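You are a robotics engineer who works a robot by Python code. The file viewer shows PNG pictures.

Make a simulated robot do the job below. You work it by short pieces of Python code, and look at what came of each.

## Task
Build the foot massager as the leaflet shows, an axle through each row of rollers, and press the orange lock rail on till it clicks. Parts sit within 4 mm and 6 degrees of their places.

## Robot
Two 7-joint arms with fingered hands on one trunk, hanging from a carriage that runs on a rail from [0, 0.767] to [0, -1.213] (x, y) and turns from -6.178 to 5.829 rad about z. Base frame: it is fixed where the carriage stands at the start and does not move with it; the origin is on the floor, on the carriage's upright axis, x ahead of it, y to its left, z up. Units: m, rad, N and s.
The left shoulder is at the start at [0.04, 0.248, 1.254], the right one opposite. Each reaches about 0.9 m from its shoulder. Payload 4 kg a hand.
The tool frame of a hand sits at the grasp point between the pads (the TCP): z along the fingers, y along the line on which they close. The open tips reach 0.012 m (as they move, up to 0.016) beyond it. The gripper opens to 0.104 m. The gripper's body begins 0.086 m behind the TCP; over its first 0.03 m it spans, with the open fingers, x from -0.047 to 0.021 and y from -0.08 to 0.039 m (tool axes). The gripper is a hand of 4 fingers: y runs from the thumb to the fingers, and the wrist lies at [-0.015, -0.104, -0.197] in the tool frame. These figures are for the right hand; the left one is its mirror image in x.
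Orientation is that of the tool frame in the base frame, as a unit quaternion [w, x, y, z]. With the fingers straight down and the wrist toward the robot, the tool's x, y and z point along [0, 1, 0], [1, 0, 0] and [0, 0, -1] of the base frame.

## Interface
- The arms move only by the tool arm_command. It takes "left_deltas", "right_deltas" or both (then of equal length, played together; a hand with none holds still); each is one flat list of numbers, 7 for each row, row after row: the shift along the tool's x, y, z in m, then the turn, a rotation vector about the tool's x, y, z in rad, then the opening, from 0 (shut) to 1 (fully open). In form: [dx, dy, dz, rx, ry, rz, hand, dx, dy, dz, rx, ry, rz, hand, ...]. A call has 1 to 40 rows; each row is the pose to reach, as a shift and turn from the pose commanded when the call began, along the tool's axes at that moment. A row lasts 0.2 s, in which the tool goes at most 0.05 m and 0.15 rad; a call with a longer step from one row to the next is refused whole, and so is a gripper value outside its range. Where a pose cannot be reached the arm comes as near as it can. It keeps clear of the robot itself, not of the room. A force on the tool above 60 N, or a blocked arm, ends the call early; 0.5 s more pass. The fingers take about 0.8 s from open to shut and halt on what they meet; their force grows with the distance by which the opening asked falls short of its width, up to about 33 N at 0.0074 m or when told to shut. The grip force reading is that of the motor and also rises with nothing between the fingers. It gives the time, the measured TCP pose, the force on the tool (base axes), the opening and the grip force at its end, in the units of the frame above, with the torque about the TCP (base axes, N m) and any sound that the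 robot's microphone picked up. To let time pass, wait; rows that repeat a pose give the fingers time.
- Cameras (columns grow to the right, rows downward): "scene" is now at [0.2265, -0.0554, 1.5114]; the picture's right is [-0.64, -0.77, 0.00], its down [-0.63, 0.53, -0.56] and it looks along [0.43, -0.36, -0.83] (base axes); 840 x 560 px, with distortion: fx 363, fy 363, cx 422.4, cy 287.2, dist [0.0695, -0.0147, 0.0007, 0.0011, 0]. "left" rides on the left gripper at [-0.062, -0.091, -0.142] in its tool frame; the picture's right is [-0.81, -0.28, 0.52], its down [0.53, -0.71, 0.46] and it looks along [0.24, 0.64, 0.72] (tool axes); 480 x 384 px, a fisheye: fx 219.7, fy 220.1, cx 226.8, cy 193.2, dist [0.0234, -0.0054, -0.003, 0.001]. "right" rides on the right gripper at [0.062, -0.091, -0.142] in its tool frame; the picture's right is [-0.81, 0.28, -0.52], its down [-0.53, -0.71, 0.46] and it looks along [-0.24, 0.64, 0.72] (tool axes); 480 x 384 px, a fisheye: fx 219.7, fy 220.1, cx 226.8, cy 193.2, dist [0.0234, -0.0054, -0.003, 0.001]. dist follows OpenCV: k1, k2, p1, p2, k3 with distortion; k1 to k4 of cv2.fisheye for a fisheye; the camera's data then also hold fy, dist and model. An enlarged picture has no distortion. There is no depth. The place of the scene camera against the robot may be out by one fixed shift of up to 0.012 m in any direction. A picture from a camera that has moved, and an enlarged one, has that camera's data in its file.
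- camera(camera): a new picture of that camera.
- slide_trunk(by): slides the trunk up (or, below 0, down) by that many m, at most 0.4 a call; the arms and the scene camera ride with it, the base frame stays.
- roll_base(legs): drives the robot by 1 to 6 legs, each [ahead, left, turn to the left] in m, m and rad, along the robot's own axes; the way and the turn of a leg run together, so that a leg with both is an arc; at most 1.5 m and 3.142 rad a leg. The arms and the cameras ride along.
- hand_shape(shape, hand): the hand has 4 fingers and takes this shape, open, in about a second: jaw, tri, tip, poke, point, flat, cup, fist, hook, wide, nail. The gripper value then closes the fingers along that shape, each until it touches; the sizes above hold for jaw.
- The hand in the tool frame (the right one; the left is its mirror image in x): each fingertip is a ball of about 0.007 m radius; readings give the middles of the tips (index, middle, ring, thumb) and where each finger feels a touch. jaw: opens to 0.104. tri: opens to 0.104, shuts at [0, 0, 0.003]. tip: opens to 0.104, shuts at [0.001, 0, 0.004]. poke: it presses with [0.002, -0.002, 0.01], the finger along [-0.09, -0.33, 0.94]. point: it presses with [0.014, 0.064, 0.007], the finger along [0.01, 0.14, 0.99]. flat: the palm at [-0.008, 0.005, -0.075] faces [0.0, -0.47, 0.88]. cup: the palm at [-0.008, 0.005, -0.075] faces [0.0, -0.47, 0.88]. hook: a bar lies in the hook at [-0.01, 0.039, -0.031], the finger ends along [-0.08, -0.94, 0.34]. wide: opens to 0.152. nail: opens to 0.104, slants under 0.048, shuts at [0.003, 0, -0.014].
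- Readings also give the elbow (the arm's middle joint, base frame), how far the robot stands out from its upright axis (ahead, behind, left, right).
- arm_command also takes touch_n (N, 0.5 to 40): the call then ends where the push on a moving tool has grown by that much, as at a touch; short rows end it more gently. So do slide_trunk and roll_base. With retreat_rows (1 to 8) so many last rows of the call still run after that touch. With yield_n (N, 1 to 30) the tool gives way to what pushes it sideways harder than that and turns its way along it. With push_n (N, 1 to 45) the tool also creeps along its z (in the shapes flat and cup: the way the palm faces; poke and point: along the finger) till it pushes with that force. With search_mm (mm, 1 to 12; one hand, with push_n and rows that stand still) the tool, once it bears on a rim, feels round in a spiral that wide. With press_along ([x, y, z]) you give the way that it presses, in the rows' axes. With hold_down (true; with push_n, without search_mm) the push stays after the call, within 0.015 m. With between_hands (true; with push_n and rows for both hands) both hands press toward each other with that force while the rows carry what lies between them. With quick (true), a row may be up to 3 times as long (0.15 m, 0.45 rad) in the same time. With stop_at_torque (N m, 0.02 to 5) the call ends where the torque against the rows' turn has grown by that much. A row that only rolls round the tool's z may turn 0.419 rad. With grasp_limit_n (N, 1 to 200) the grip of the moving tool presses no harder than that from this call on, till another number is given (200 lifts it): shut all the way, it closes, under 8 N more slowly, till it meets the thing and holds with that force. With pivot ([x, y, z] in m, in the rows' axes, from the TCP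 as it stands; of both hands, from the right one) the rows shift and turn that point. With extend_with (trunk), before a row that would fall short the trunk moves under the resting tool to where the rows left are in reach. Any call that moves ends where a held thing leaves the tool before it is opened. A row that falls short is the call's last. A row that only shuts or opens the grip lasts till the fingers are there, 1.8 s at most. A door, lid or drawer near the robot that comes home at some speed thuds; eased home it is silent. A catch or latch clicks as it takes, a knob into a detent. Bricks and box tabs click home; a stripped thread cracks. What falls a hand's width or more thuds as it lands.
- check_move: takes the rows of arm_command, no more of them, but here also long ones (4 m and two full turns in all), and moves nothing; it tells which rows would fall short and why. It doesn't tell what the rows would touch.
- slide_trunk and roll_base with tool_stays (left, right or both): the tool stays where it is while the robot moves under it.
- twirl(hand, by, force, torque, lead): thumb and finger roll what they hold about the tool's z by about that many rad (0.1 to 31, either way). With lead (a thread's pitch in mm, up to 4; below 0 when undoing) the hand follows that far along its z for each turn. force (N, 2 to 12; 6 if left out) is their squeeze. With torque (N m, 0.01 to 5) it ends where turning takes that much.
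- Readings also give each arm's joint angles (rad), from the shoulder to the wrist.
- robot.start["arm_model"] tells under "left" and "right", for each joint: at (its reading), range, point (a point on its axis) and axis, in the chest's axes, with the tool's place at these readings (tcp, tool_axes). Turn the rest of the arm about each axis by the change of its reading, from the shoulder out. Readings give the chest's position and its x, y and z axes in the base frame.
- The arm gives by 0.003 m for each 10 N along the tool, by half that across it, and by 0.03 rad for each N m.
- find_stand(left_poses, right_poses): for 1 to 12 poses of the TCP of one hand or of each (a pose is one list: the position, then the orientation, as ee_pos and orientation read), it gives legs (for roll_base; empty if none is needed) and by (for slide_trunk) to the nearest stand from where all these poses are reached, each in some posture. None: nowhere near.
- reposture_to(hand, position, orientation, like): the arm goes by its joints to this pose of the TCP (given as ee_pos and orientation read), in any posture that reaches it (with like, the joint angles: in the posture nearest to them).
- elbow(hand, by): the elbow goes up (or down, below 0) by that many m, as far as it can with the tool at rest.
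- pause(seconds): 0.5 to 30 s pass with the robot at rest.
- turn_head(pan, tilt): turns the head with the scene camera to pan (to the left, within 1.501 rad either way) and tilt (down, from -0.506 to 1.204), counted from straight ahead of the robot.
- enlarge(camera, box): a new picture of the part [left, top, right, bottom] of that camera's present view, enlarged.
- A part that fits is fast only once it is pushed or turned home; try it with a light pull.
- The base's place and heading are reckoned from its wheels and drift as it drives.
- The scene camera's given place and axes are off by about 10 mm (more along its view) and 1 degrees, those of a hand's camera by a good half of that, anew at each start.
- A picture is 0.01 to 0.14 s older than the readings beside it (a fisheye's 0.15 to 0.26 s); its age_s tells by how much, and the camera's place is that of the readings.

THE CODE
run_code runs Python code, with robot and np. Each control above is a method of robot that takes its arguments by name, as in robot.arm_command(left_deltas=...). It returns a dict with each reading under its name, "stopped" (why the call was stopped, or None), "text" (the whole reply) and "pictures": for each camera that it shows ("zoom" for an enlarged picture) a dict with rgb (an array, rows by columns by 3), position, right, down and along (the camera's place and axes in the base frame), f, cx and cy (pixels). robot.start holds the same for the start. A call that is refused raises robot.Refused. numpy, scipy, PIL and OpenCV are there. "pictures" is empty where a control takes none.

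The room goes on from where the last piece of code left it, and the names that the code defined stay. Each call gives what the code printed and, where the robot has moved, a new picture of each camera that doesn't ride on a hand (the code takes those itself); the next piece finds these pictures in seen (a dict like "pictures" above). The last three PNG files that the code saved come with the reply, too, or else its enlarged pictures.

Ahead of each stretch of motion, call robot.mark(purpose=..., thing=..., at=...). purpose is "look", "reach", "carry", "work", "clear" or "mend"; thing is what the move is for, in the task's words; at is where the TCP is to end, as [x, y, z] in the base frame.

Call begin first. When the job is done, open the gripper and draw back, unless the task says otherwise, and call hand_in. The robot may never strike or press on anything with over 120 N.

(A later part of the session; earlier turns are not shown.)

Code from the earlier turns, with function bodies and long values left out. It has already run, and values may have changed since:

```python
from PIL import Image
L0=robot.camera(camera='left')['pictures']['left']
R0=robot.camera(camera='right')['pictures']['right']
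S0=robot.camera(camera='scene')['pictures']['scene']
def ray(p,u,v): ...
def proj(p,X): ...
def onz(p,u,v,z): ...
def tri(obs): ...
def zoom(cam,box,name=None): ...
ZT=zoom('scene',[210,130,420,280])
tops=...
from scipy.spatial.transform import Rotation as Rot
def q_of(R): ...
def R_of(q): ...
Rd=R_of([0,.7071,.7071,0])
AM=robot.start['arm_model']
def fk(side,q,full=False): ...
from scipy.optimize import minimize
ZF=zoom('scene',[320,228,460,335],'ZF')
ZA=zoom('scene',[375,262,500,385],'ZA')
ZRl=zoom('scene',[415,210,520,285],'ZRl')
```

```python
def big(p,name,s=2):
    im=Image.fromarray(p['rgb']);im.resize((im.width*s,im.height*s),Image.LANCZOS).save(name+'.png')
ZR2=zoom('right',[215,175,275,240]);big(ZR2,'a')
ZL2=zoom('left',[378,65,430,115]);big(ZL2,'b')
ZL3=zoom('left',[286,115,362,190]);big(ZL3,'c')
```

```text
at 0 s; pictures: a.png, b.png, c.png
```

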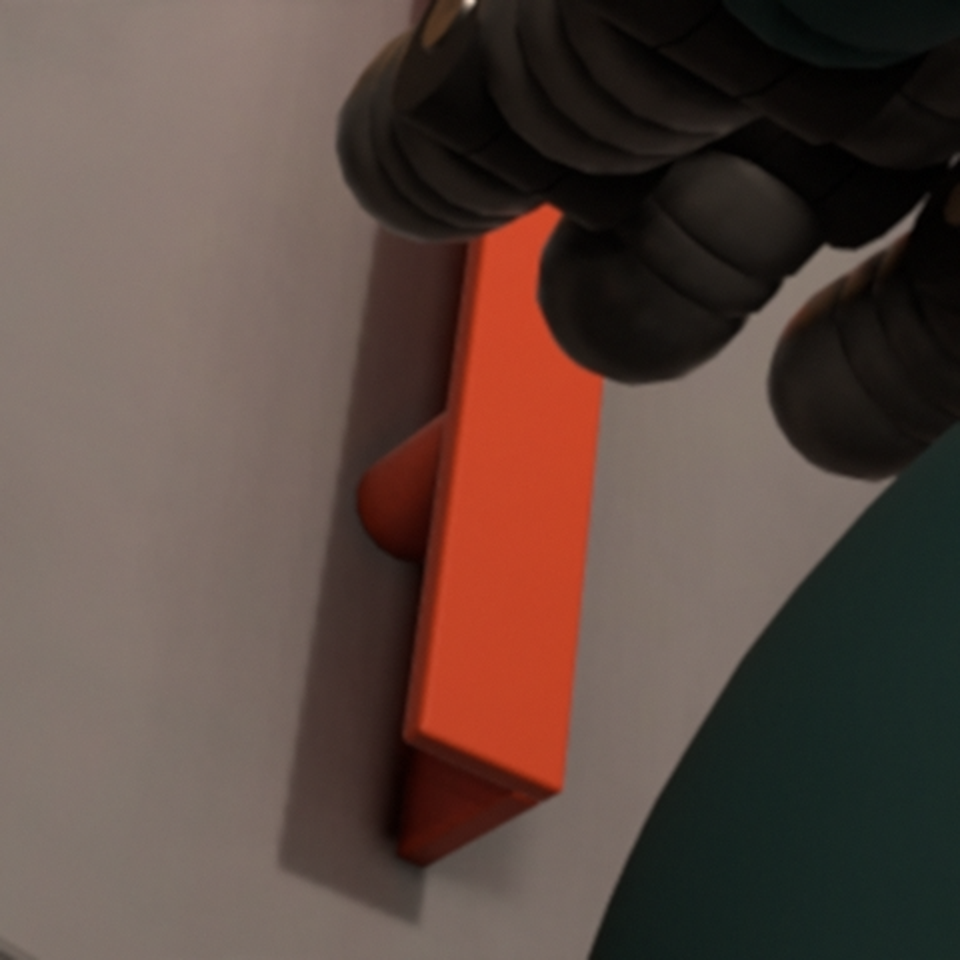

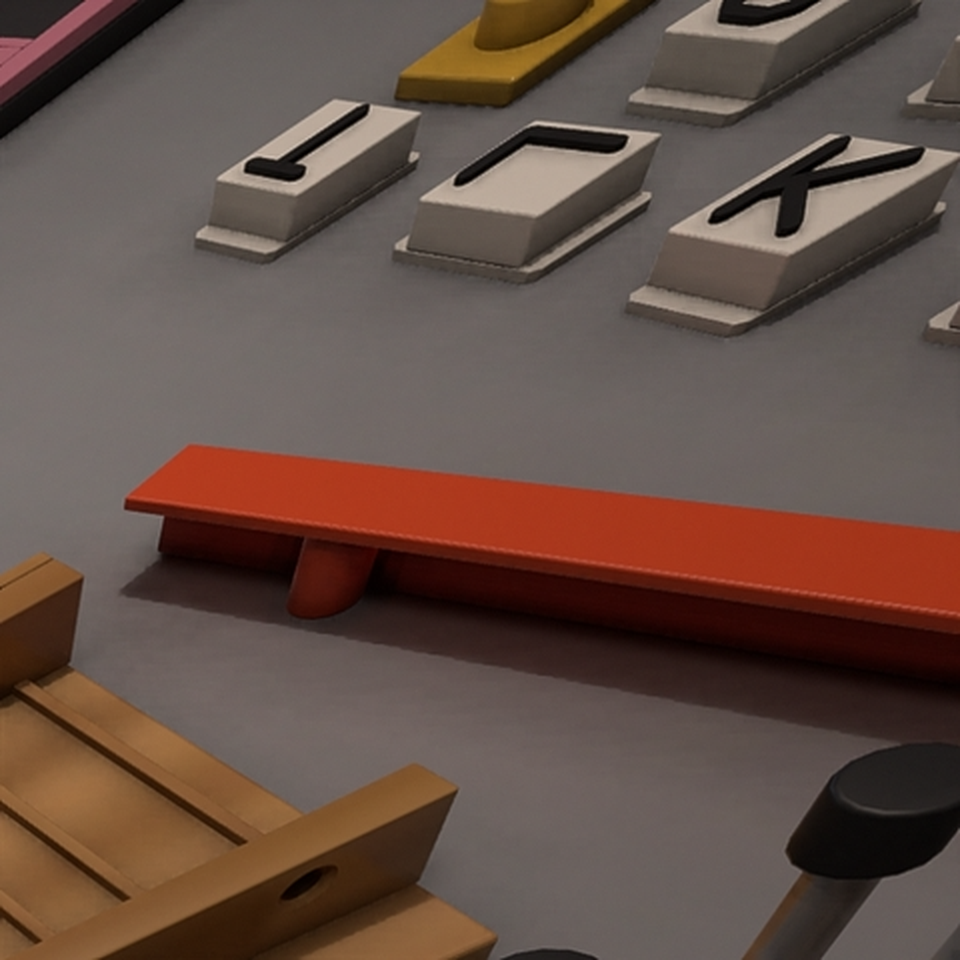

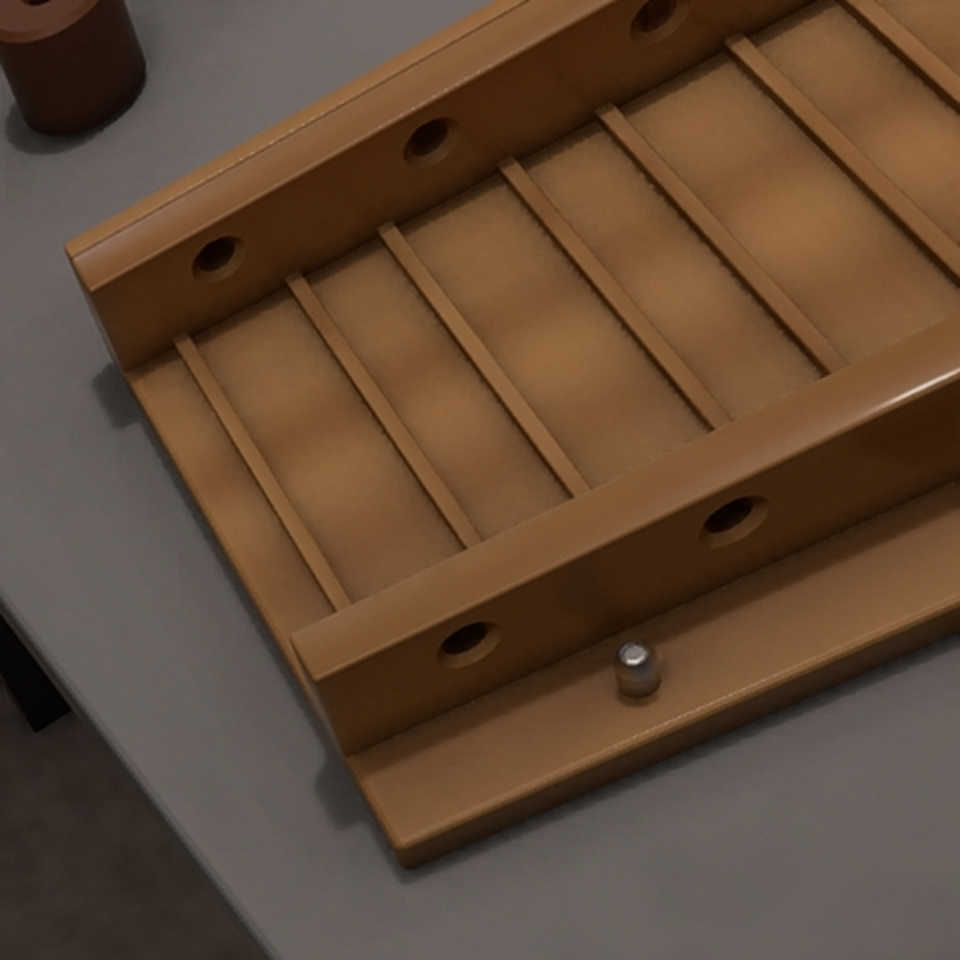

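```python
ZR3=zoom('right',[112,68,182,138]);big(ZR3,'a')
ZR4=zoom('right',[175,105,245,180]);big(ZR4,'b')
ZL4=zoom('left',[350,80,425,150]);big(ZL4,'c')
```

```text
at 0 s; pictures: a.png, b.png, c.png
```

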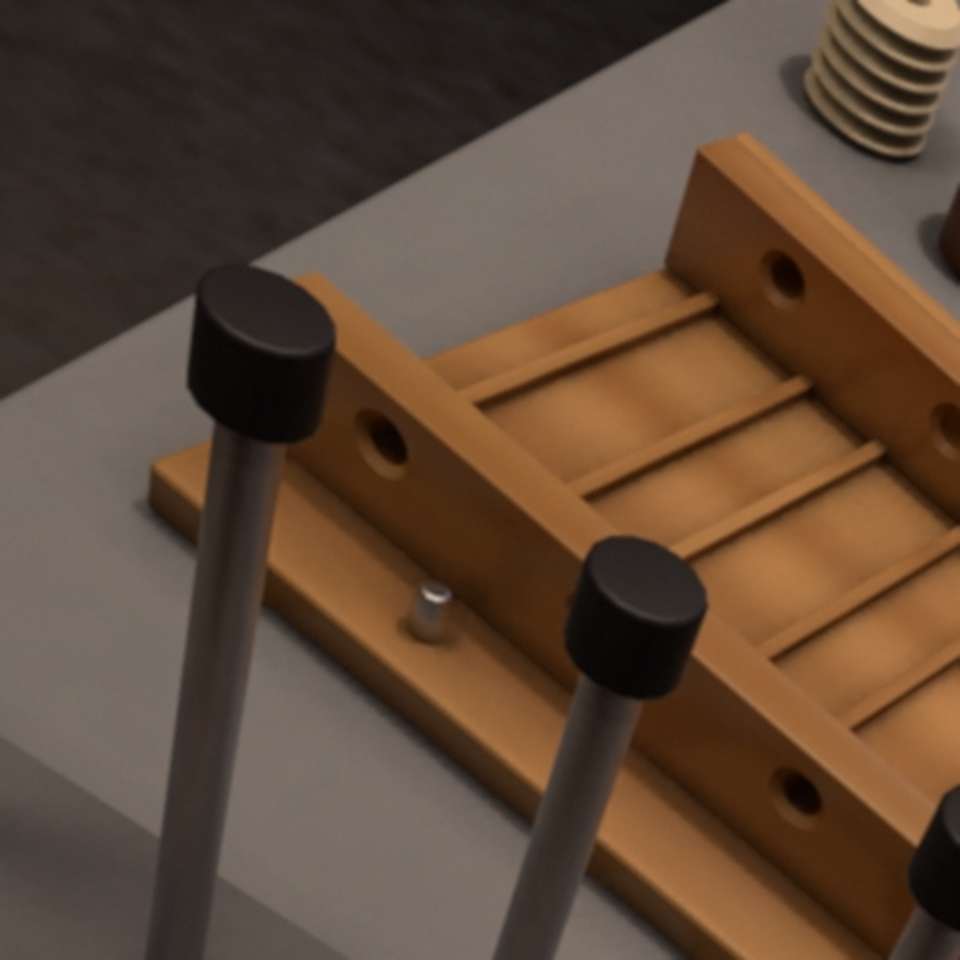

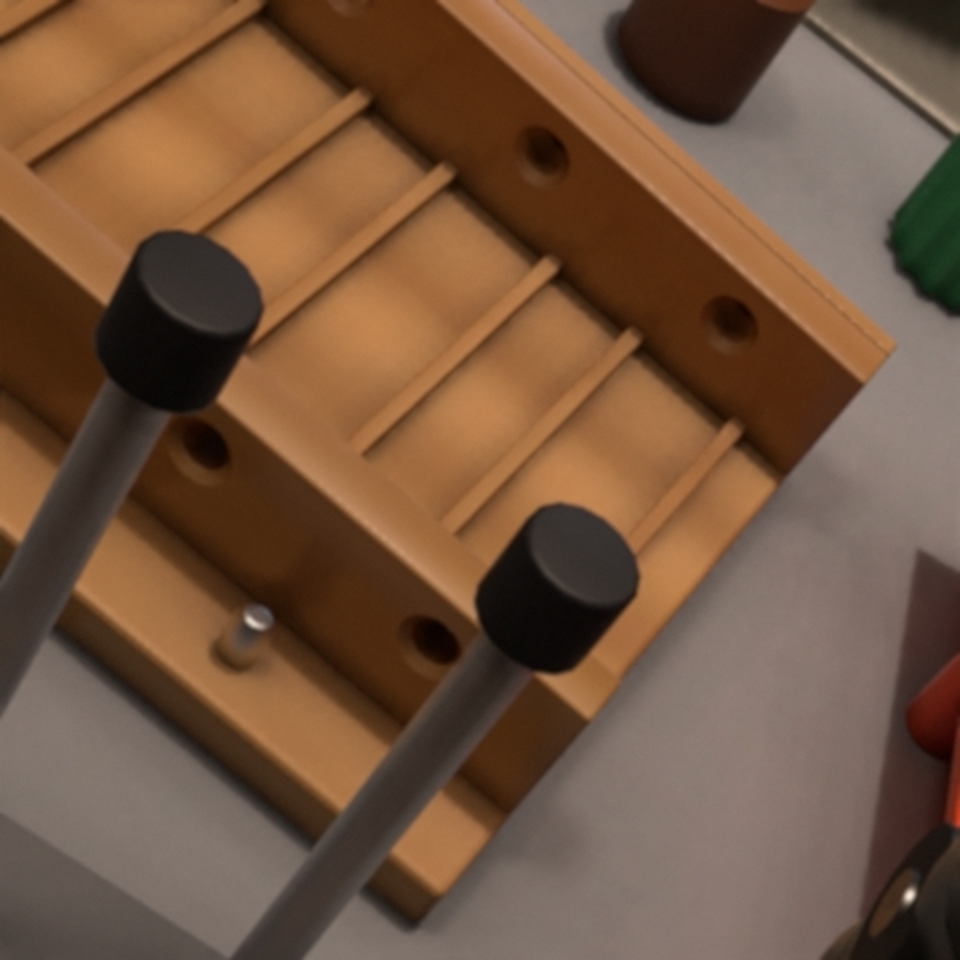

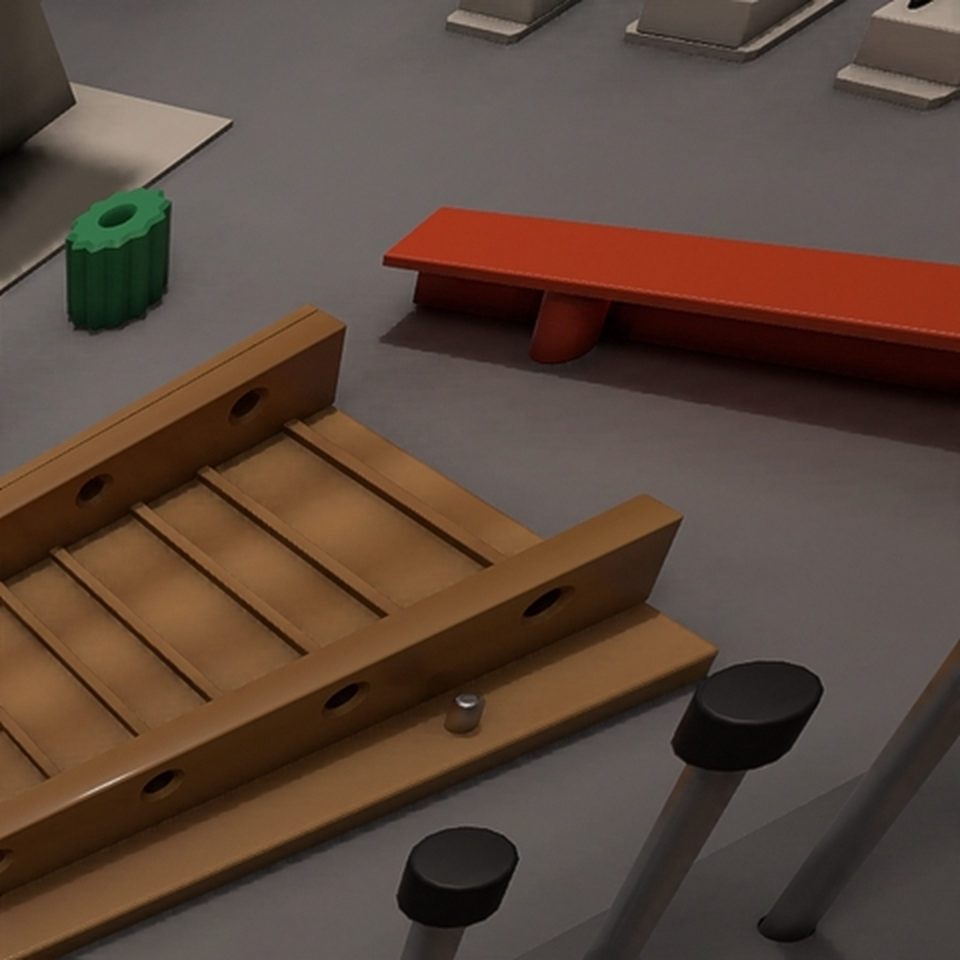

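```python
ZS5=zoom('scene',[212,140,332,235],'a')
ZL5=zoom('left',[220,48,310,125]);big(ZL5,'b')
ZR5=zoom('right',[170,30,255,95]);big(ZR5,'c')
```

```text
at 0 s; pictures: a.png, b.png, c.png
```

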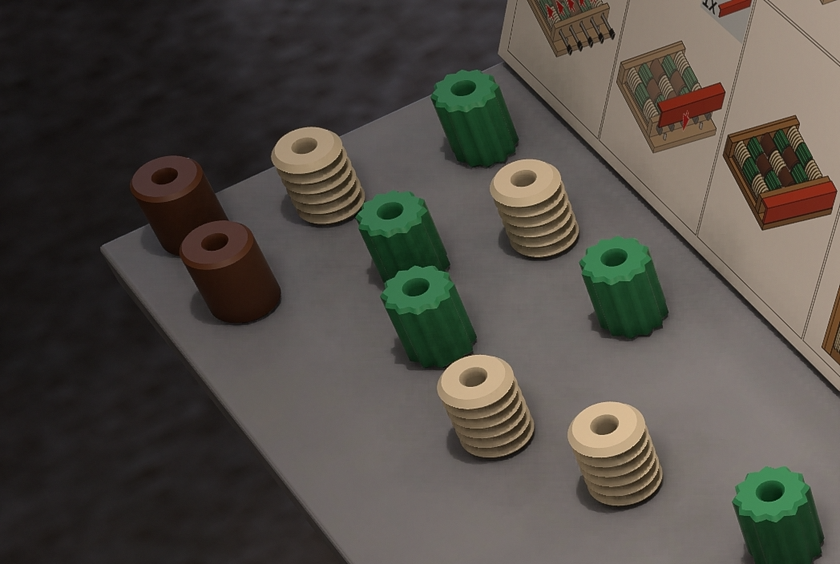

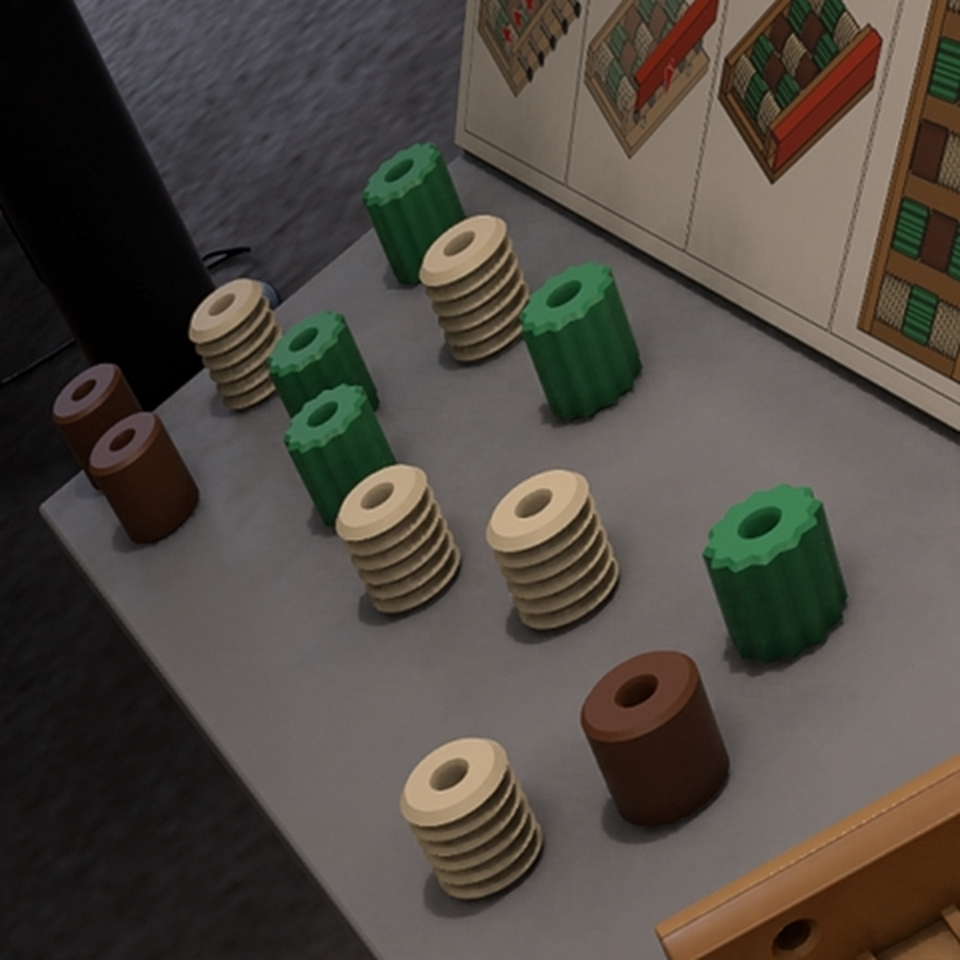

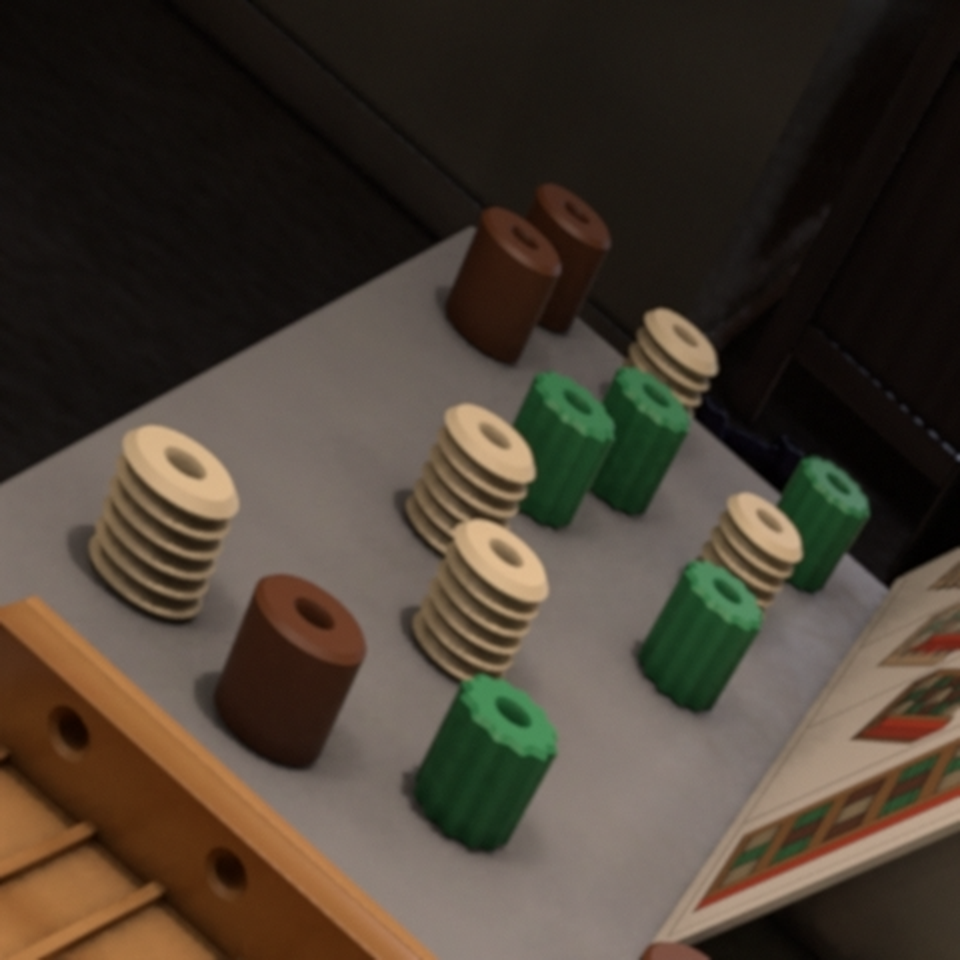

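```python
from scipy.optimize import least_squares
PAR={};PRI={}
def par(n,v,s=None):
    PAR[n]=float(v); PRI[n]=(float(v),s if s else 1.0)
def addcam(c,st,sr):
    for i in range(3): par(f'{c}_t{i}',0,st); par(f'{c}_r{i}',0,sr)
addcam('scene0',.009,.012);addcam('left',.004,.007);addcam('right',.004,.007)
for n,v in dict(zt=.757,fx=.70,fy=-.33,fyaw=-.13,Lh=.132,G=.06,Tn=.014,Tf=.018,Hb=.01,Hw=.044,Le=.1,Hh=.027,P=.05,pa=.088,pb=.079,ph=.02,Hr=.04,
   hx=.487,hy=-.315,hyaw=0.02,hP=.05,hH=.025,aH=.16,hL=.125,hW=.02,rx=.63,ry=-.535,ryaw=.15,rL=.132,rW=.011,rH=.035,ribb=.015,ribh=.013).items(): par(n,v,.1)
for k,(u,v) in tops.items():
    X=onz(ZT,u,v,.797);par(k+'_x',X[0],.1);par(k+'_y',X[1],.1)
def rz(a): return np.array([[np.cos(a),-np.sin(a),0],[np.sin(a),np.cos(a),0],[0,0,1]])
def F(p,a,b,z): return np.array([p['fx'],p['fy'],p['zt']])+rz(p['fyaw'])@np.array([a,b,z])
def Hd(p,a,b,z): return np.array([p['hx'],p['hy'],p['zt']])+rz(p['hyaw'])@np.array([a,b,z])
def RL(p,a,b,z): return np.array([p['rx'],p['ry'],p['zt']])+rz(p['ryaw'])@np.array([a,b,z])
def mp(p,n):
    k=n[0]
    if k=='fh': return F(p,p['G'],(3-n[1])*p['P'],p['Hh'])
    if k=='nh': return F(p,-p['G']-p['Tn'],(3-n[1])*p['P'],p['Hh'])
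    if k=='fto': return F(p,p['G']+p['Tf'],n[1]*p['Lh'],p['Hw'])
    if k=='fti': return F(p,p['G'],n[1]*p['Lh'],p['Hw'])
    if k=='fbi': return F(p,p['G'],n[1]*p['Lh'],p['Hb'])
    if k=='nti': return F(p,-p['G'],n[1]*p['Lh'],p['Hw'])
    if k=='nto': return F(p,-p['G']-p['Tn'],n[1]*p['Lh'],p['Hw'])
    if k=='nbo': return F(p,-p['G']-p['Tn'],n[1]*p['Lh'],p['Hb'])
    if k=='lt': return F(p,-p['Le'],n[1]*p['Lh'],p['Hb'])
    if k=='lb': return F(p,-p['Le'],n[1]*p['Lh'],0)
    if k=='pin': return F(p,-p['pa'],n[1]*p['pb'],p['ph'])
    if k=='rib': return F(p,p['G'],(3-n[1])*p['P']+n[2]*p['ribb'],p['ribh'])
    if k=='ax': return Hd(p,0,(3-n[1])*p['hP'],p['aH'])
    if k=='axb': return Hd(p,0,(3-n[1])*p['hP'],p['hH'])
    if k=='ht': return Hd(p,n[1]*p['hW'],n[2]*p['hL'],p['hH'])
    if k=='hb': return Hd(p,n[1]*p['hW'],n[2]*p['hL'],0)
    if k=='rt': return RL(p,n[1]*p['rL'],n[2]*p['rW'],p['rH'])
    if k=='rb': return RL(p,n[1]*p['rL'],-p['rW'],0)
    if k=='top': return np.array([p[n[1]+'_x'],p[n[1]+'_y'],p['zt']+p['Hr']])
    if k=='pt': return np.array([p[n[1]+'_x'],p[n[1]+'_y'],p[n[1]+'_z']])
def cam(pic,c,p=None,ep=None):
    p=p or PAR
    Rc=np.stack([pic['right'],pic['down'],pic['along']],1).astype(float)
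    U,_,Vt=np.linalg.svd(Rc);Rc=U@Vt
    pos=np.array(pic['position'])+Rc@np.array([p[f'{c}_t{i}'] for i in range(3)])
    Rc=Rc@Rot.from_rotvec([p[f'{c}_r{i}'] for i in range(3)]).as_matrix()
    if ep:
        Rz=rz(p[ep+'_a']);c0=np.array([.75,-.3,0]);pos=Rz@(pos-c0)+c0+np.array([p[ep+'_x'],p[ep+'_y'],0]);Rc=Rz@Rc
    q=dict(pic);q.update(position=pos,right=Rc[:,0],down=Rc[:,1],along=Rc[:,2]);return q
OBS=[]
def obs(pic,c,d,s=1,ep=None,sig=1.5):
    OBS.append((pic,c,ep,[(n,((u+.5)/s-.5,(v+.5)/s-.5)) for n,(u,v) in d.items()],sig))
obs(ZF,'scene0',{('fh',1):(153,243),('fh',2):(252,196),('fh',3):(347,153),('fh',4):(440,109),('fh',5):(530,68),('nh',1):(280,455),('nh',2):(383,402),('nh',3):(483,350),('nh',4):(580,301),('nh',5):(674,253),
 ('fto',1):(75,231),('fto',-1):(562,6),('fti',1):(88,255),('fti',-1):(579,27),('fbi',1):(105,291),('fbi',-1):(580,72),('nti',1):(202,450),('nto',1):(214,474),('nti',-1):(712,195),('nto',-1):(727,214),('nbo',1):(225,507),('nbo',-1):(725,253),('lt',1):(251,551),('lt',-1):(751,291),('lb',1):(254,561),('lb',-1):(750,301),('pin',1):(347,461),('pin',-1):(641,308),('top','b3'):(50,68),('ax',2):(472,541),('ax',3):(581,463),('ax',4):(684,386),('ax',5):(781,314)})
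obs(ZA,'scene0',{('ax',1):(249,316),('ax',2):(343,247),('ax',3):(432,181),('ax',4):(518,118),('ax',5):(599,58),('axb',1):(263,436),('axb',2):(345,373),('axb',3):(424,312),('axb',4):(499,254),('axb',5):(570,198),('ht',-1,1):(245,514),('ht',-1,-1):(644,199),('ht',1,-1):(592,147),('hb',-1,1):(249,541),('hb',-1,-1):(634,234)})
obs(ZRl,'scene0',{('rt',1,1):(98,103),('rt',1,-1):(139,67),('rt',-1,-1):(746,451),('rt',-1,1):(706,493),('rb',-1):(728,508)},sig=2)
obs(ZS5,'scene0',{('top',k):v for k,v in dict(b_far1=(164,176),b_far2=(215,242),c1=(304,146),g1=(463,89),g2=(390,211),g3=(415,288),c2=(523,179),g4=(614,259),c3=(473,377),c4=(604,425),g5=(770,491)).items()})
obs(ZT,'scene0',{('top',k):tops[k] for k in ('b3','c5','b4','g6','g5')})
obs(ZL5,'left',{('top',k):v for k,v in dict(b_far1=(86,389),b_far2=(122,440),c1=(222,304),g1=(398,170),g2=(303,341),g3=(323,414),c2=(459,244),g4=(563,294),c3=(377,496),c4=(534,504),g5=(759,522),b3=(636,691),c5=(449,775)).items()},2,sig=1)
obs(ZR5,'right',{('top',k):v for k,v in dict(b_far1=(577,211),b_far2=(525,236),c1=(686,335),g1=(839,483),g2=(656,393),g3=(577,401),c2=(768,519),g4=(728,589),c3=(493,435),c4=(506,550),g5=(513,712),b3=(314,613),c5=(186,463)).items()},2,sig=1)
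obs(ZL3,'left',{('fh',1):(218,259),('fh',2):(431,142),('nh',1):(469,646),('nh',2):(734,521),('fto',1):(65,248),('fti',1):(89,291),('fbi',1):(125,372),('nti',1):(290,634),('nto',1):(314,680),('nbo',1):(345,758),('lt',1):(398,848),('lb',1):(406,870),('pin',1):(634,655)},2,sig=1)
obs(ZL4,'left',{('fh',5):(246,406),('fh',4):(94,491),('nh',5):(548,604),('nh',4):(345,698),('nh',3):(162,785),('fto',-1):(309,303),('fti',-1):(347,326),('fbi',-1):(334,406),('nti',-1):(643,493),('nto',-1):(685,517),('nbo',-1):(647,603),('lt',-1):(719,650),('pin',-1):(467,701),('top','g6'):(117,215),('rt',1,1):(384,258),('rt',1,-1):(442,207),('ax',1):(462,854),('ax',2):(759,692)},2,sig=1)
obs(ZR3,'right',{('fh',1):(783,278),('nh',1):(383,443),('nh',3):(797,797),('fto',1):(745,132),('fti',1):(699,151),('fbi',1):(667,268),('lt',1):(151,464),('lb',1):(149,504),('pin',1):(435,593),('ax',1):(266,309),('ax',2):(646,579)},2,sig=1)
obs(ZR4,'right',{('fh',4):(543,156),('fh',5):(730,324),('nh',4):(200,451),('nh',5):(431,646),('fto',-1):(896,348),('fti',-1):(863,384),('fbi',-1):(782,479),('nto',-1):(590,722),('nbo',-1):(509,814),('lt',-1):(441,898),('lb',-1):(416,928),('pin',-1):(257,616),('ax',4):(196,282),('ax',5):(580,555)},2,sig=1)
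obs(ZR2,'right',{('rt',-1,1):(412,738),('rt',-1,-1):(563,793),('rb',-1):(422,868)},2,sig=2)
EXTRA=[]
def resid(p,verbose=False):
    r=[]
    for pic,c,ep,d,sig in OBS:
        q=cam(pic,c,p,ep);uv=proj(q,[mp(p,n) for n,_ in d]);e=uv-np.array([x for _,x in d])
        r.append(e.ravel()/sig)
        if verbose: print(c,ep,'rms',np.sqrt((e**2).mean()).round(2),[(n,x.round(1).tolist()) for (n,_),x in zip(d,e) if np.abs(x).max()>2.5*sig])
    for f in EXTRA: r.append(np.atleast_1d(f(p)))
    return np.concatenate(r)
def solve(names=None,verbose=True):
    names=names or list(PAR)
    def f(x):
        p=dict(PAR);p.update(zip(names,x))
        return np.concatenate([resid(p),[(p[n]-PRI[n][0])/PRI[n][1] for n in names]])
    r=least_squares(f,[PAR[n] for n in names],loss='soft_l1',f_scale=2,x_scale=.01)
    PAR.update(zip(names,map(float,r.x)))
    C=np.linalg.inv(r.jac.T@r.jac);SD=dict(zip(names,np.sqrt(np.diag(C))))
    if verbose: resid(PAR,True)
    return SD
SD=solve()
print({n:(round(PAR[n],4),round(float(SD[n]),4)) for n in PAR})
```

```text
scene0 None rms 32.23 [(('nh', 1), [-3.4, 5.0]), (('nh', 2), [-3.3, 4.4]), (('nh', 3), [-3.4, 4.6]), (('fti', 1), [1.8, 5.2]), (('fbi', 1), [0.9, 5.7]), (('nti', 1), [-3.1, 6.2]), (('nto', 1), [-2.1, 5.5]), (('nbo', 1), [0.2, 4.8]), (('lt', 1), [-1.3, 4.8]), (('lb', 1), [-0.2, 4.9]), (('ax', 2), [138.5, -114.8]), (('ax', 3), [106.6, -91.8]), (('ax', 4), [78.2, -68.1]), (('ax', 5), [53.5, -47.7])]
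scene0 None rms 24.88 [(('ax', 1), [50.3, -50.9]), (('ax', 2), [25.8, -31.5]), (('ax', 3), [4.0, -13.5]), (('ax', 4), [-16.9, 3.1]), (('ax', 5), [-34.9, 18.1]), (('axb', 1), [50.5, -35.1]), (('axb', 2), [27.4, -16.2]), (('axb', 3), [5.6, 1.9]), (('axb', 4), [-13.7, 18.3]), (('axb', 5), [-30.5, 33.7]), (('ht', -1, 1), [2.7, -9.6]), (('hb', -1, 1), [-0.7, -33.9]), (('hb', -1, -1), [12.7, -30.4])]
scene0 None rms 1.4 []
scene0 None rms 2.56 [(('top', 'b_far1'), [4.7, -1.5]), (('top', 'g1'), [1.6, -6.6]), (('top', 'g4'), [0.4, -4.2])]
scene0 None rms 1.46 []
left None rms 0.81 []
right None rms 0.69 []
left None rms 0.95 []
left None rms 19.4 [(('ax', 1), [-51.5, 12.2]), (('ax', 2), [-96.6, 37.4])]
right None rms 14.27 [(('ax', 1), [-4.1, 0.7]), (('ax', 2), [-57.2, -34.1])]
right None rms 9.4 [(('ax', 4), [23.5, 29.8]), (('ax', 5), [-31.3, -6.3])]
right None rms 2.17 []
{'scene0_t0': (0.0202, 0.0041), 'scene0_r0': (-0.0409, 0.0038), 'scene0_t1': (-0.0264, 0.0043), 'scene0_r1': (-0.018, 0.0041), 'scene0_t2': (-0.017, 0.0071), 'scene0_r2': (0.0112, 0.0041), 'left_t0': (0.0025, 0.0036), 'left_r0': (0.0038, 0.0029), 'left_t1': (0.0025, 0.0031), 'left_r1': (0.003, 0.003), 'left_t2': (0.0002, 0.003), 'left_r2': (0.0011, 0.0036), 'right_t0': (-0.0024, 0.0032), 'right_r0': (-0.0062, 0.0027), 'right_t1': (-0.004, 0.004), 'right_r1': (-0.0047, 0.0029), 'right_t2': (0.0024, 0.003), 'right_r2': (-0.003, 0.0035), 'zt': (0.758, 0.007), 'fx': (0.6811, 0.0064), 'fy': (-0.3245, 0.0038), 'fyaw': (-0.1528, 0.0047), 'Lh': (0.1322, 0.0021), 'G': (0.0603, 0.001), 'Tn': (0.0133, 0.0005), 'Tf': (0.0178, 0.0006), 'Hb': (0.0107, 0.0005), 'Hw': (0.0424, 0.0008), 'Le': (0.0989, 0.0016), 'Hh': (0.0313, 0.0007), 'P': (0.0515, 0.0008), 'pa': (0.0866, 0.0015), 'pb': (0.077, 0.0012), 'ph': (0.0218, 0.0008),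 'Hr': (0.0375, 0.001), 'hx': (0.4891, 0.0041), 'hy': (-0.331, 0.0036), 'hyaw': (-0.022, 0.0079), 'hP': (0.0375, 0.0008), 'hH': (0.0039, 0.003), 'aH': (0.1525, 0.0026), 'hL': (0.132, 0.0023), 'hW': (0.0219, 0.0009), 'rx': (0.617, 0.0058), 'ry': (-0.5324, 0.0058), 'ryaw': (0.1586, 0.0058), 'rL': (0.132, 0.0021), 'rW': (0.0117, 0.0003), 'rH': (0.0337, 0.001), 'ribb': (0.015, 0.1), 'ribh': (0.013, 0.1), 'b_far1_x': (1.292, 0.0163), 'b_far1_y': (-0.19, 0.0056), 'b_far2_x': (1.2288, 0.0152), 'b_far2_y': (-0.1878, 0.0053), 'c1_x': (1.267, 0.0158), 'c1_y': (-0.255, 0.0054), 'g1_x': (1.2557, 0.0157), 'g1_y': (-0.34, 0.0057), 'g2_x': (1.1921, 0.0145), 'g2_y': (-0.2649, 0.0052), 'g3_x': (1.1332, 0.0135), 'g3_y': (-0.2487, 0.0049), 'c2_x': (1.17, 0.0142), 'c2_y': (-0.3282, 0.0053), 'g4_x': (1.0886, 0.0128), 'g4_y': (-0.3336, 0.005), 'c3_x': (1.0594, 0.0123), 'c3_y': (-0.2403, 0.0046), 'c4_x': (0.9916, 0.0112), 'c4_y': (-0.2719, 0.0045), 'g5_x': (0.906, 0.0098), 'g5_y': (-0.3086, 0.0043), 'b3_x': (0.8754, 0.0093), 'b3_y': (-0.2495, 0.004), 'c5_x': (0.8972, 0.0097), 'c5_y': (-0.1943, 0.0041), 'b4_x': (0.8437, 0.009), 'b4_y': (-0.3997, 0.0049), 'g6_x': (0.8483, 0.009), 'g6_y': (-0.4817, 0.0057)}
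at 0 s; pictures: none, as the robot has not moved
```

```python
d=OBS[0][3]
for i,(n,x) in enumerate(d):
    if n[0]=='ax': d[i]=(('ax',n[1]-1),x)
SD=solve()
def show(names=None): print(', '.join(f'{n} {PAR[n]:.4f}±{SD.get(n,0):.4f}' for n in (names or PAR)))
show()
```

```text
scene0 None rms 12.6 [(('nh', 1), [-3.1, 5.6]), (('nh', 2), [-2.8, 5.0]), (('nh', 3), [-2.8, 5.0]), (('fti', 1), [1.3, 5.6]), (('fbi', 1), [-0.1, 5.8]), (('fbi', -1), [-0.7, -3.9]), (('nti', 1), [-2.9, 6.8]), (('nto', 1), [-1.7, 6.3]), (('nbo', 1), [0.1, 5.2]), (('lt', 1), [-1.1, 5.8]), (('lb', 1), [-0.2, 5.6]), (('pin', 1), [-2.0, 4.3]), (('ax', 1), [62.8, -53.8]), (('ax', 2), [35.4, -36.2]), (('ax', 3), [11.1, -17.6]), (('ax', 4), [-10.0, -1.9])]
scene0 None rms 24.47 [(('ax', 1), [53.8, -47.3]), (('ax', 2), [30.9, -31.0]), (('ax', 3), [10.5, -15.9]), (('ax', 4), [-9.2, -2.0]), (('ax', 5), [-26.2, 10.6]), (('axb', 1), [51.4, -26.9]), (('axb', 2), [29.1, -10.4]), (('axb', 3), [8.0, 5.5]), (('axb', 4), [-10.7, 19.7]), (('axb', 5), [-27.0, 33.2]), (('ht', -1, 1), [6.0, -2.5]), (('hb', -1, 1), [1.4, -32.3]), (('hb', -1, -1), [14.4, -40.0])]
scene0 None rms 1.56 []
scene0 None rms 2.62 [(('top', 'b_far1'), [4.3, -1.8]), (('top', 'g1'), [1.5, -6.9]), (('top', 'c2'), [1.3, -3.8]), (('top', 'g4'), [0.4, -4.4])]
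scene0 None rms 1.45 []
left None rms 0.82 []
right None rms 0.66 []
left None rms 0.93 []
left None rms 18.22 [(('ax', 1), [-48.2, 13.3]), (('ax', 2), [-90.5, 35.1])]
right None rms 14.13 [(('ax', 1), [-9.7, -1.2]), (('ax', 2), [-56.2, -33.4])]
right None rms 10.0 [(('ax', 4), [37.4, 35.0]), (('ax', 5), [-12.5, 0.3])]
right None rms 2.03 []
scene0_t0 0.0140±0.0041, scene0_r0 -0.0471±0.0040, scene0_t1 -0.0296±0.0045, scene0_r1 -0.0095±0.0042, scene0_t2 -0.0143±0.0067, scene0_r2 0.0080±0.0043, left_t0 0.0020±0.0034, left_r0 0.0007±0.0030, left_t1 0.0031±0.0031, left_r1 0.0086±0.0031, left_t2 0.0011±0.0030, left_r2 0.0024±0.0037, right_t0 -0.0011±0.0032, right_r0 -0.0079±0.0028, right_t1 -0.0031±0.0038, right_r1 -0.0105±0.0030, right_t2 0.0016±0.0030, right_r2 -0.0044±0.0036, zt 0.7584±0.0068, fx 0.6771±0.0062, fy -0.3239±0.0037, fyaw -0.1521±0.0049, Lh 0.1317±0.0020, G 0.0596±0.0009, Tn 0.0133±0.0005, Tf 0.0177±0.0005, Hb 0.0105±0.0005, Hw 0.0421±0.0008, Le 0.0982±0.0015, Hh 0.0309±0.0007, P 0.0513±0.0008, pa 0.0858±0.0014, pb 0.0769±0.0012, ph 0.0214±0.0008, Hr 0.0374±0.0010, hx 0.4871±0.0040, hy -0.3329±0.0034, hyaw -0.0048±0.0071, hP 0.0388±0.0006, hH -0.0042±0.0023, aH 0.1525±0.0024, hL 0.1339±0.0021, hW 0.0211±0.0008, rx 0.6132±0.0056, ry -0.5311±0.0056, ryaw 0.1635±0.0059, rL 0.1309±0.0020, rW 0.0117±0.0003, rH 0.0337±0.0010, ribb 0.0150±0.1000, ribh 0.0130±0.1000, b_far1_x 1.2752±0.0155, b_far1_y -0.1902±0.0056, b_far2_x 1.2136±0.0145, b_far2_y -0.1880±0.0053, c1_x 1.2509±0.0151, c1_y -0.2544±0.0055, g1_x 1.2401±0.0149, g1_y -0.3382±0.0057, g2_x 1.1781±0.0139, g2_y -0.2641±0.0052, g3_x 1.1207±0.0129, g3_y -0.2482±0.0049, c2_x 1.1567±0.0135, c2_y -0.3268±0.0053, g4_x 1.0774±0.0122, g4_y -0.3322±0.0050, c3_x 1.0487±0.0118, c3_y -0.2399±0.0046, c4_x 0.9824±0.0107, c4_y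 -0.2712±0.0044, g5_x 0.8985±0.0094, g5_y -0.3077±0.0043, b3_x 0.8684±0.0090, b3_y -0.2491±0.0040, c5_x 0.8898±0.0093, c5_y -0.1943±0.0041, b4_x 0.8373±0.0086, b4_y -0.3982±0.0048, g6_x 0.8419±0.0087, g6_y -0.4796±0.0055
at 0 s; pictures: none, as the robot has not moved
```

```python
for o in OBS:
    if o[0] is ZL4 or o[0] is ZR3:
        d=o[3]
        for i,(n,x) in enumerate(d):
            if n[0]=='ax': d[i]=(('ax',n[1]+1),x)
SD=solve();show()
```

```text
scene0 None rms 0.88 []
scene0 None rms 2.65 [(('ht', 1, -1), [-11.3, -7.8])]
scene0 None rms 0.8 []
scene0 None rms 0.44 []
scene0 None rms 0.75 []
left None rms 0.34 []
right None rms 0.31 []
left None rms 0.65 []
left None rms 0.55 []
right None rms 0.67 []
right None rms 0.72 []
right None rms 2.01 []
scene0_t0 0.0024±0.0034, scene0_r0 -0.0186±0.0020, scene0_t1 -0.0047±0.0031, scene0_r1 -0.0005±0.0031, scene0_t2 -0.0162±0.0069, scene0_r2 0.0070±0.0039, left_t0 0.0027±0.0035, left_r0 0.0010±0.0027, left_t1 0.0013±0.0029, left_r1 -0.0005±0.0026, left_t2 -0.0019±0.0031, left_r2 0.0047±0.0035, right_t0 -0.0013±0.0030, right_r0 -0.0038±0.0026, right_t1 -0.0030±0.0037, right_r1 -0.0095±0.0026, right_t2 0.0039±0.0032, right_r2 -0.0010±0.0034, zt 0.7578±0.0069, fx 0.6808±0.0062, fy -0.3236±0.0036, fyaw -0.1532±0.0047, Lh 0.1322±0.0020, G 0.0604±0.0009, Tn 0.0133±0.0004, Tf 0.0178±0.0005, Hb 0.0105±0.0004, Hw 0.0422±0.0008, Le 0.0987±0.0015, Hh 0.0311±0.0006, P 0.0515±0.0008, pa 0.0864±0.0014, pb 0.0771±0.0012, ph 0.0215±0.0007, Hr 0.0383±0.0009, hx 0.4790±0.0038, hy -0.3131±0.0032, hyaw -0.0042±0.0050, hP 0.0493±0.0007, hH 0.0384±0.0011, aH 0.1632±0.0025, hL 0.1282±0.0020, hW 0.0229±0.0006, rx 0.6179±0.0056, ry -0.5323±0.0055, ryaw 0.1527±0.0055, rL 0.1324±0.0020, rW 0.0117±0.0003, rH 0.0325±0.0009, ribb 0.0150±0.1000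, ribh 0.0130±0.1000, b_far1_x 1.2892±0.0153, b_far1_y -0.1894±0.0054, b_far2_x 1.2257±0.0143, b_far2_y -0.1872±0.0052, c1_x 1.2647±0.0150, c1_y -0.2543±0.0053, g1_x 1.2534±0.0148, g1_y -0.3390±0.0055, g2_x 1.1901±0.0138, g2_y -0.2642±0.0050, g3_x 1.1310±0.0129, g3_y -0.2479±0.0048, c2_x 1.1683±0.0135, c2_y -0.3274±0.0051, g4_x 1.0868±0.0122, g4_y -0.3325±0.0048, c3_x 1.0572±0.0117, c3_y -0.2394±0.0045, c4_x 0.9898±0.0107, c4_y -0.2709±0.0043, g5_x 0.9045±0.0094, g5_y -0.3075±0.0041, b3_x 0.8737±0.0090, b3_y -0.2484±0.0039, c5_x 0.8958±0.0093, c5_y -0.1934±0.0040, b4_x 0.8437±0.0087, b4_y -0.3986±0.0047, g6_x 0.8477±0.0087, g6_y -0.4804±0.0053
at 0 s; pictures: none, as the robot has not moved
```

```python
# drop the one wrong holder corner, add ribs, table corners and leaflet corners
OBS[1][3][:]=[o for o in OBS[1][3] if o[0]!=('ht',1,-1)]
obs(ZL3,'left',{('rib',1,1):(181,339),('rib',1,-1):(294,277),('rib',2,1):(387,225),('rib',2,-1):(509,160),('rib',3,1):(606,106),('rib',3,-1):(737,36)},2,sig=1)
obs(ZR4,'right',{('rib',3,-1):(365,92),('rib',4,1):(448,168),('rib',4,-1):(552,261),('rib',5,1):(635,333),('rib',5,-1):(737,425)},2,sig=1)
obs(ZR3,'right',{('rib',1,1):(712,297),('rib',1,-1):(804,380),('rib',2,1):(878,445)},2,sig=1)
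def addpt(n,X):
    for k,v in zip('xyz',X): par(f'{n}_{k}',v,.2)
addpt('tc',[1.32,-.155,.757]);addpt('lf',[1.32,-.39,.76])
obs(ZS5,'scene0',{('pt','tc'):(100,247),('pt','lf'):(497,56)});obs(ZL5,'left',{('pt','tc'):(39,508),('pt','lf'):(455,143)},2);obs(ZR5,'right',{('pt','tc'):(474,225),('pt','lf'):(893,583)},2,sig=2)
SD=solve(verbose=False);show(['zt','ribb','ribh','Hb','Hh','hW','hH','tc_x','tc_y','tc_z','lf_x','lf_y','lf_z'])
c=cam(ZF,'scene0')
# roller radius from silhouettes of brown b3
def radius(c,uv,ctr):
    o,r=ray(c,*uv);n=np.cross(r,[0,0,1]);n/=np.linalg.norm(n);return abs(n@(ctr-o))
ctr=mp(PAR,('top','b3'));print('r',radius(c,(16,82),ctr),radius(c,(101,107),ctr))
c5=cam(ZL5,'left');print(radius(c5,(582/2,722/2),ctr),radius(c5,(729/2,762/2),ctr))
ctr=mp(PAR,('top','c5'));print('cream',radius(c5,(401/2,805/2),ctr),radius(c5,(542/2,840/2),ctr))
ctr=mp(PAR,('top','g5'));print('green',radius(c5,(703/2,555/2),ctr),radius(c5,(847/2,597/2),ctr))
c3=cam(ZR3,'right');ctr=mp(PAR,('ax',2));print('head',radius(c3,(190/2,350/2),ctr),radius(c3,(334/2,350/2),ctr),'shaft',radius(c3,(181/2,680/2),ctr),radius(c3,(248/2,680/2),ctr))
cs=cam(ZT,'scene0');print('leaflet near',onz(cs,580,340,PAR['zt']),onz(cs,774,230,PAR['zt']))
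c0=cam(S0,'scene0');print('table',onz(c0,392,393,PAR['zt']),onz(c0,606,219,PAR['zt']))
print(tri([(c0,392,113),(cam(R0,'right'),636/2,138/2)]))
r=robot.check_move(right_deltas=[0,0.1,0,0,0,0,1]);print(r)
```

```text
zt 0.7575±0.0068, ribb 0.0144±0.0003, ribh 0.0137±0.0005, Hb 0.0105±0.0004, Hh 0.0311±0.0006, hW 0.0239±0.0006, hH 0.0387±0.0011, tc_x 1.3130±0.0159, tc_y -0.1471±0.0057, tc_z 0.7551±0.0072, lf_x 1.3124±0.0160, lf_y -0.3805±0.0060, lf_z 0.7604±0.0072
r 0.017684302669289307 0.017546972368816985
0.01721747203533269 0.017386623492695406
cream 0.017061467283033184 0.01652285220960496
green 0.017488887661883567 0.017428185459471352
head 0.007018971728760389 0.007459256915868652 shaft 0.0036767832534972014 0.004091113342746861
leaflet near [ 0.89833265 -0.38340663  0.75745987] [ 0.89653929 -0.5708288   0.75745987]
table [ 0.44440189 -0.15455741  0.75745987] [ 0.4489884  -0.91980425  0.75745987]
(array([ 0.90681956, -0.53337472,  1.01611874]), [0.3, 0.3])
{'stopped': None, 'text': 'every row is in reach\nright fingertips at the last pose, as now bent (base frame): [[0.499, -0.444, 0.967], [0.5, -0.461, 0.966], [0.5, -0.478, 0.97], [0.382, -0.45, 0.968]]', 'every row is in reach': '', 'right fingertips at the last pose, as now bent (base frame)': [[0.499, -0.444, 0.967], [0.5, -0.461, 0.966], [0.5, -0.478, 0.97], [0.382, -0.45, 0.968]], 'pictures': {}}
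at 0 s; pictures: scene
```

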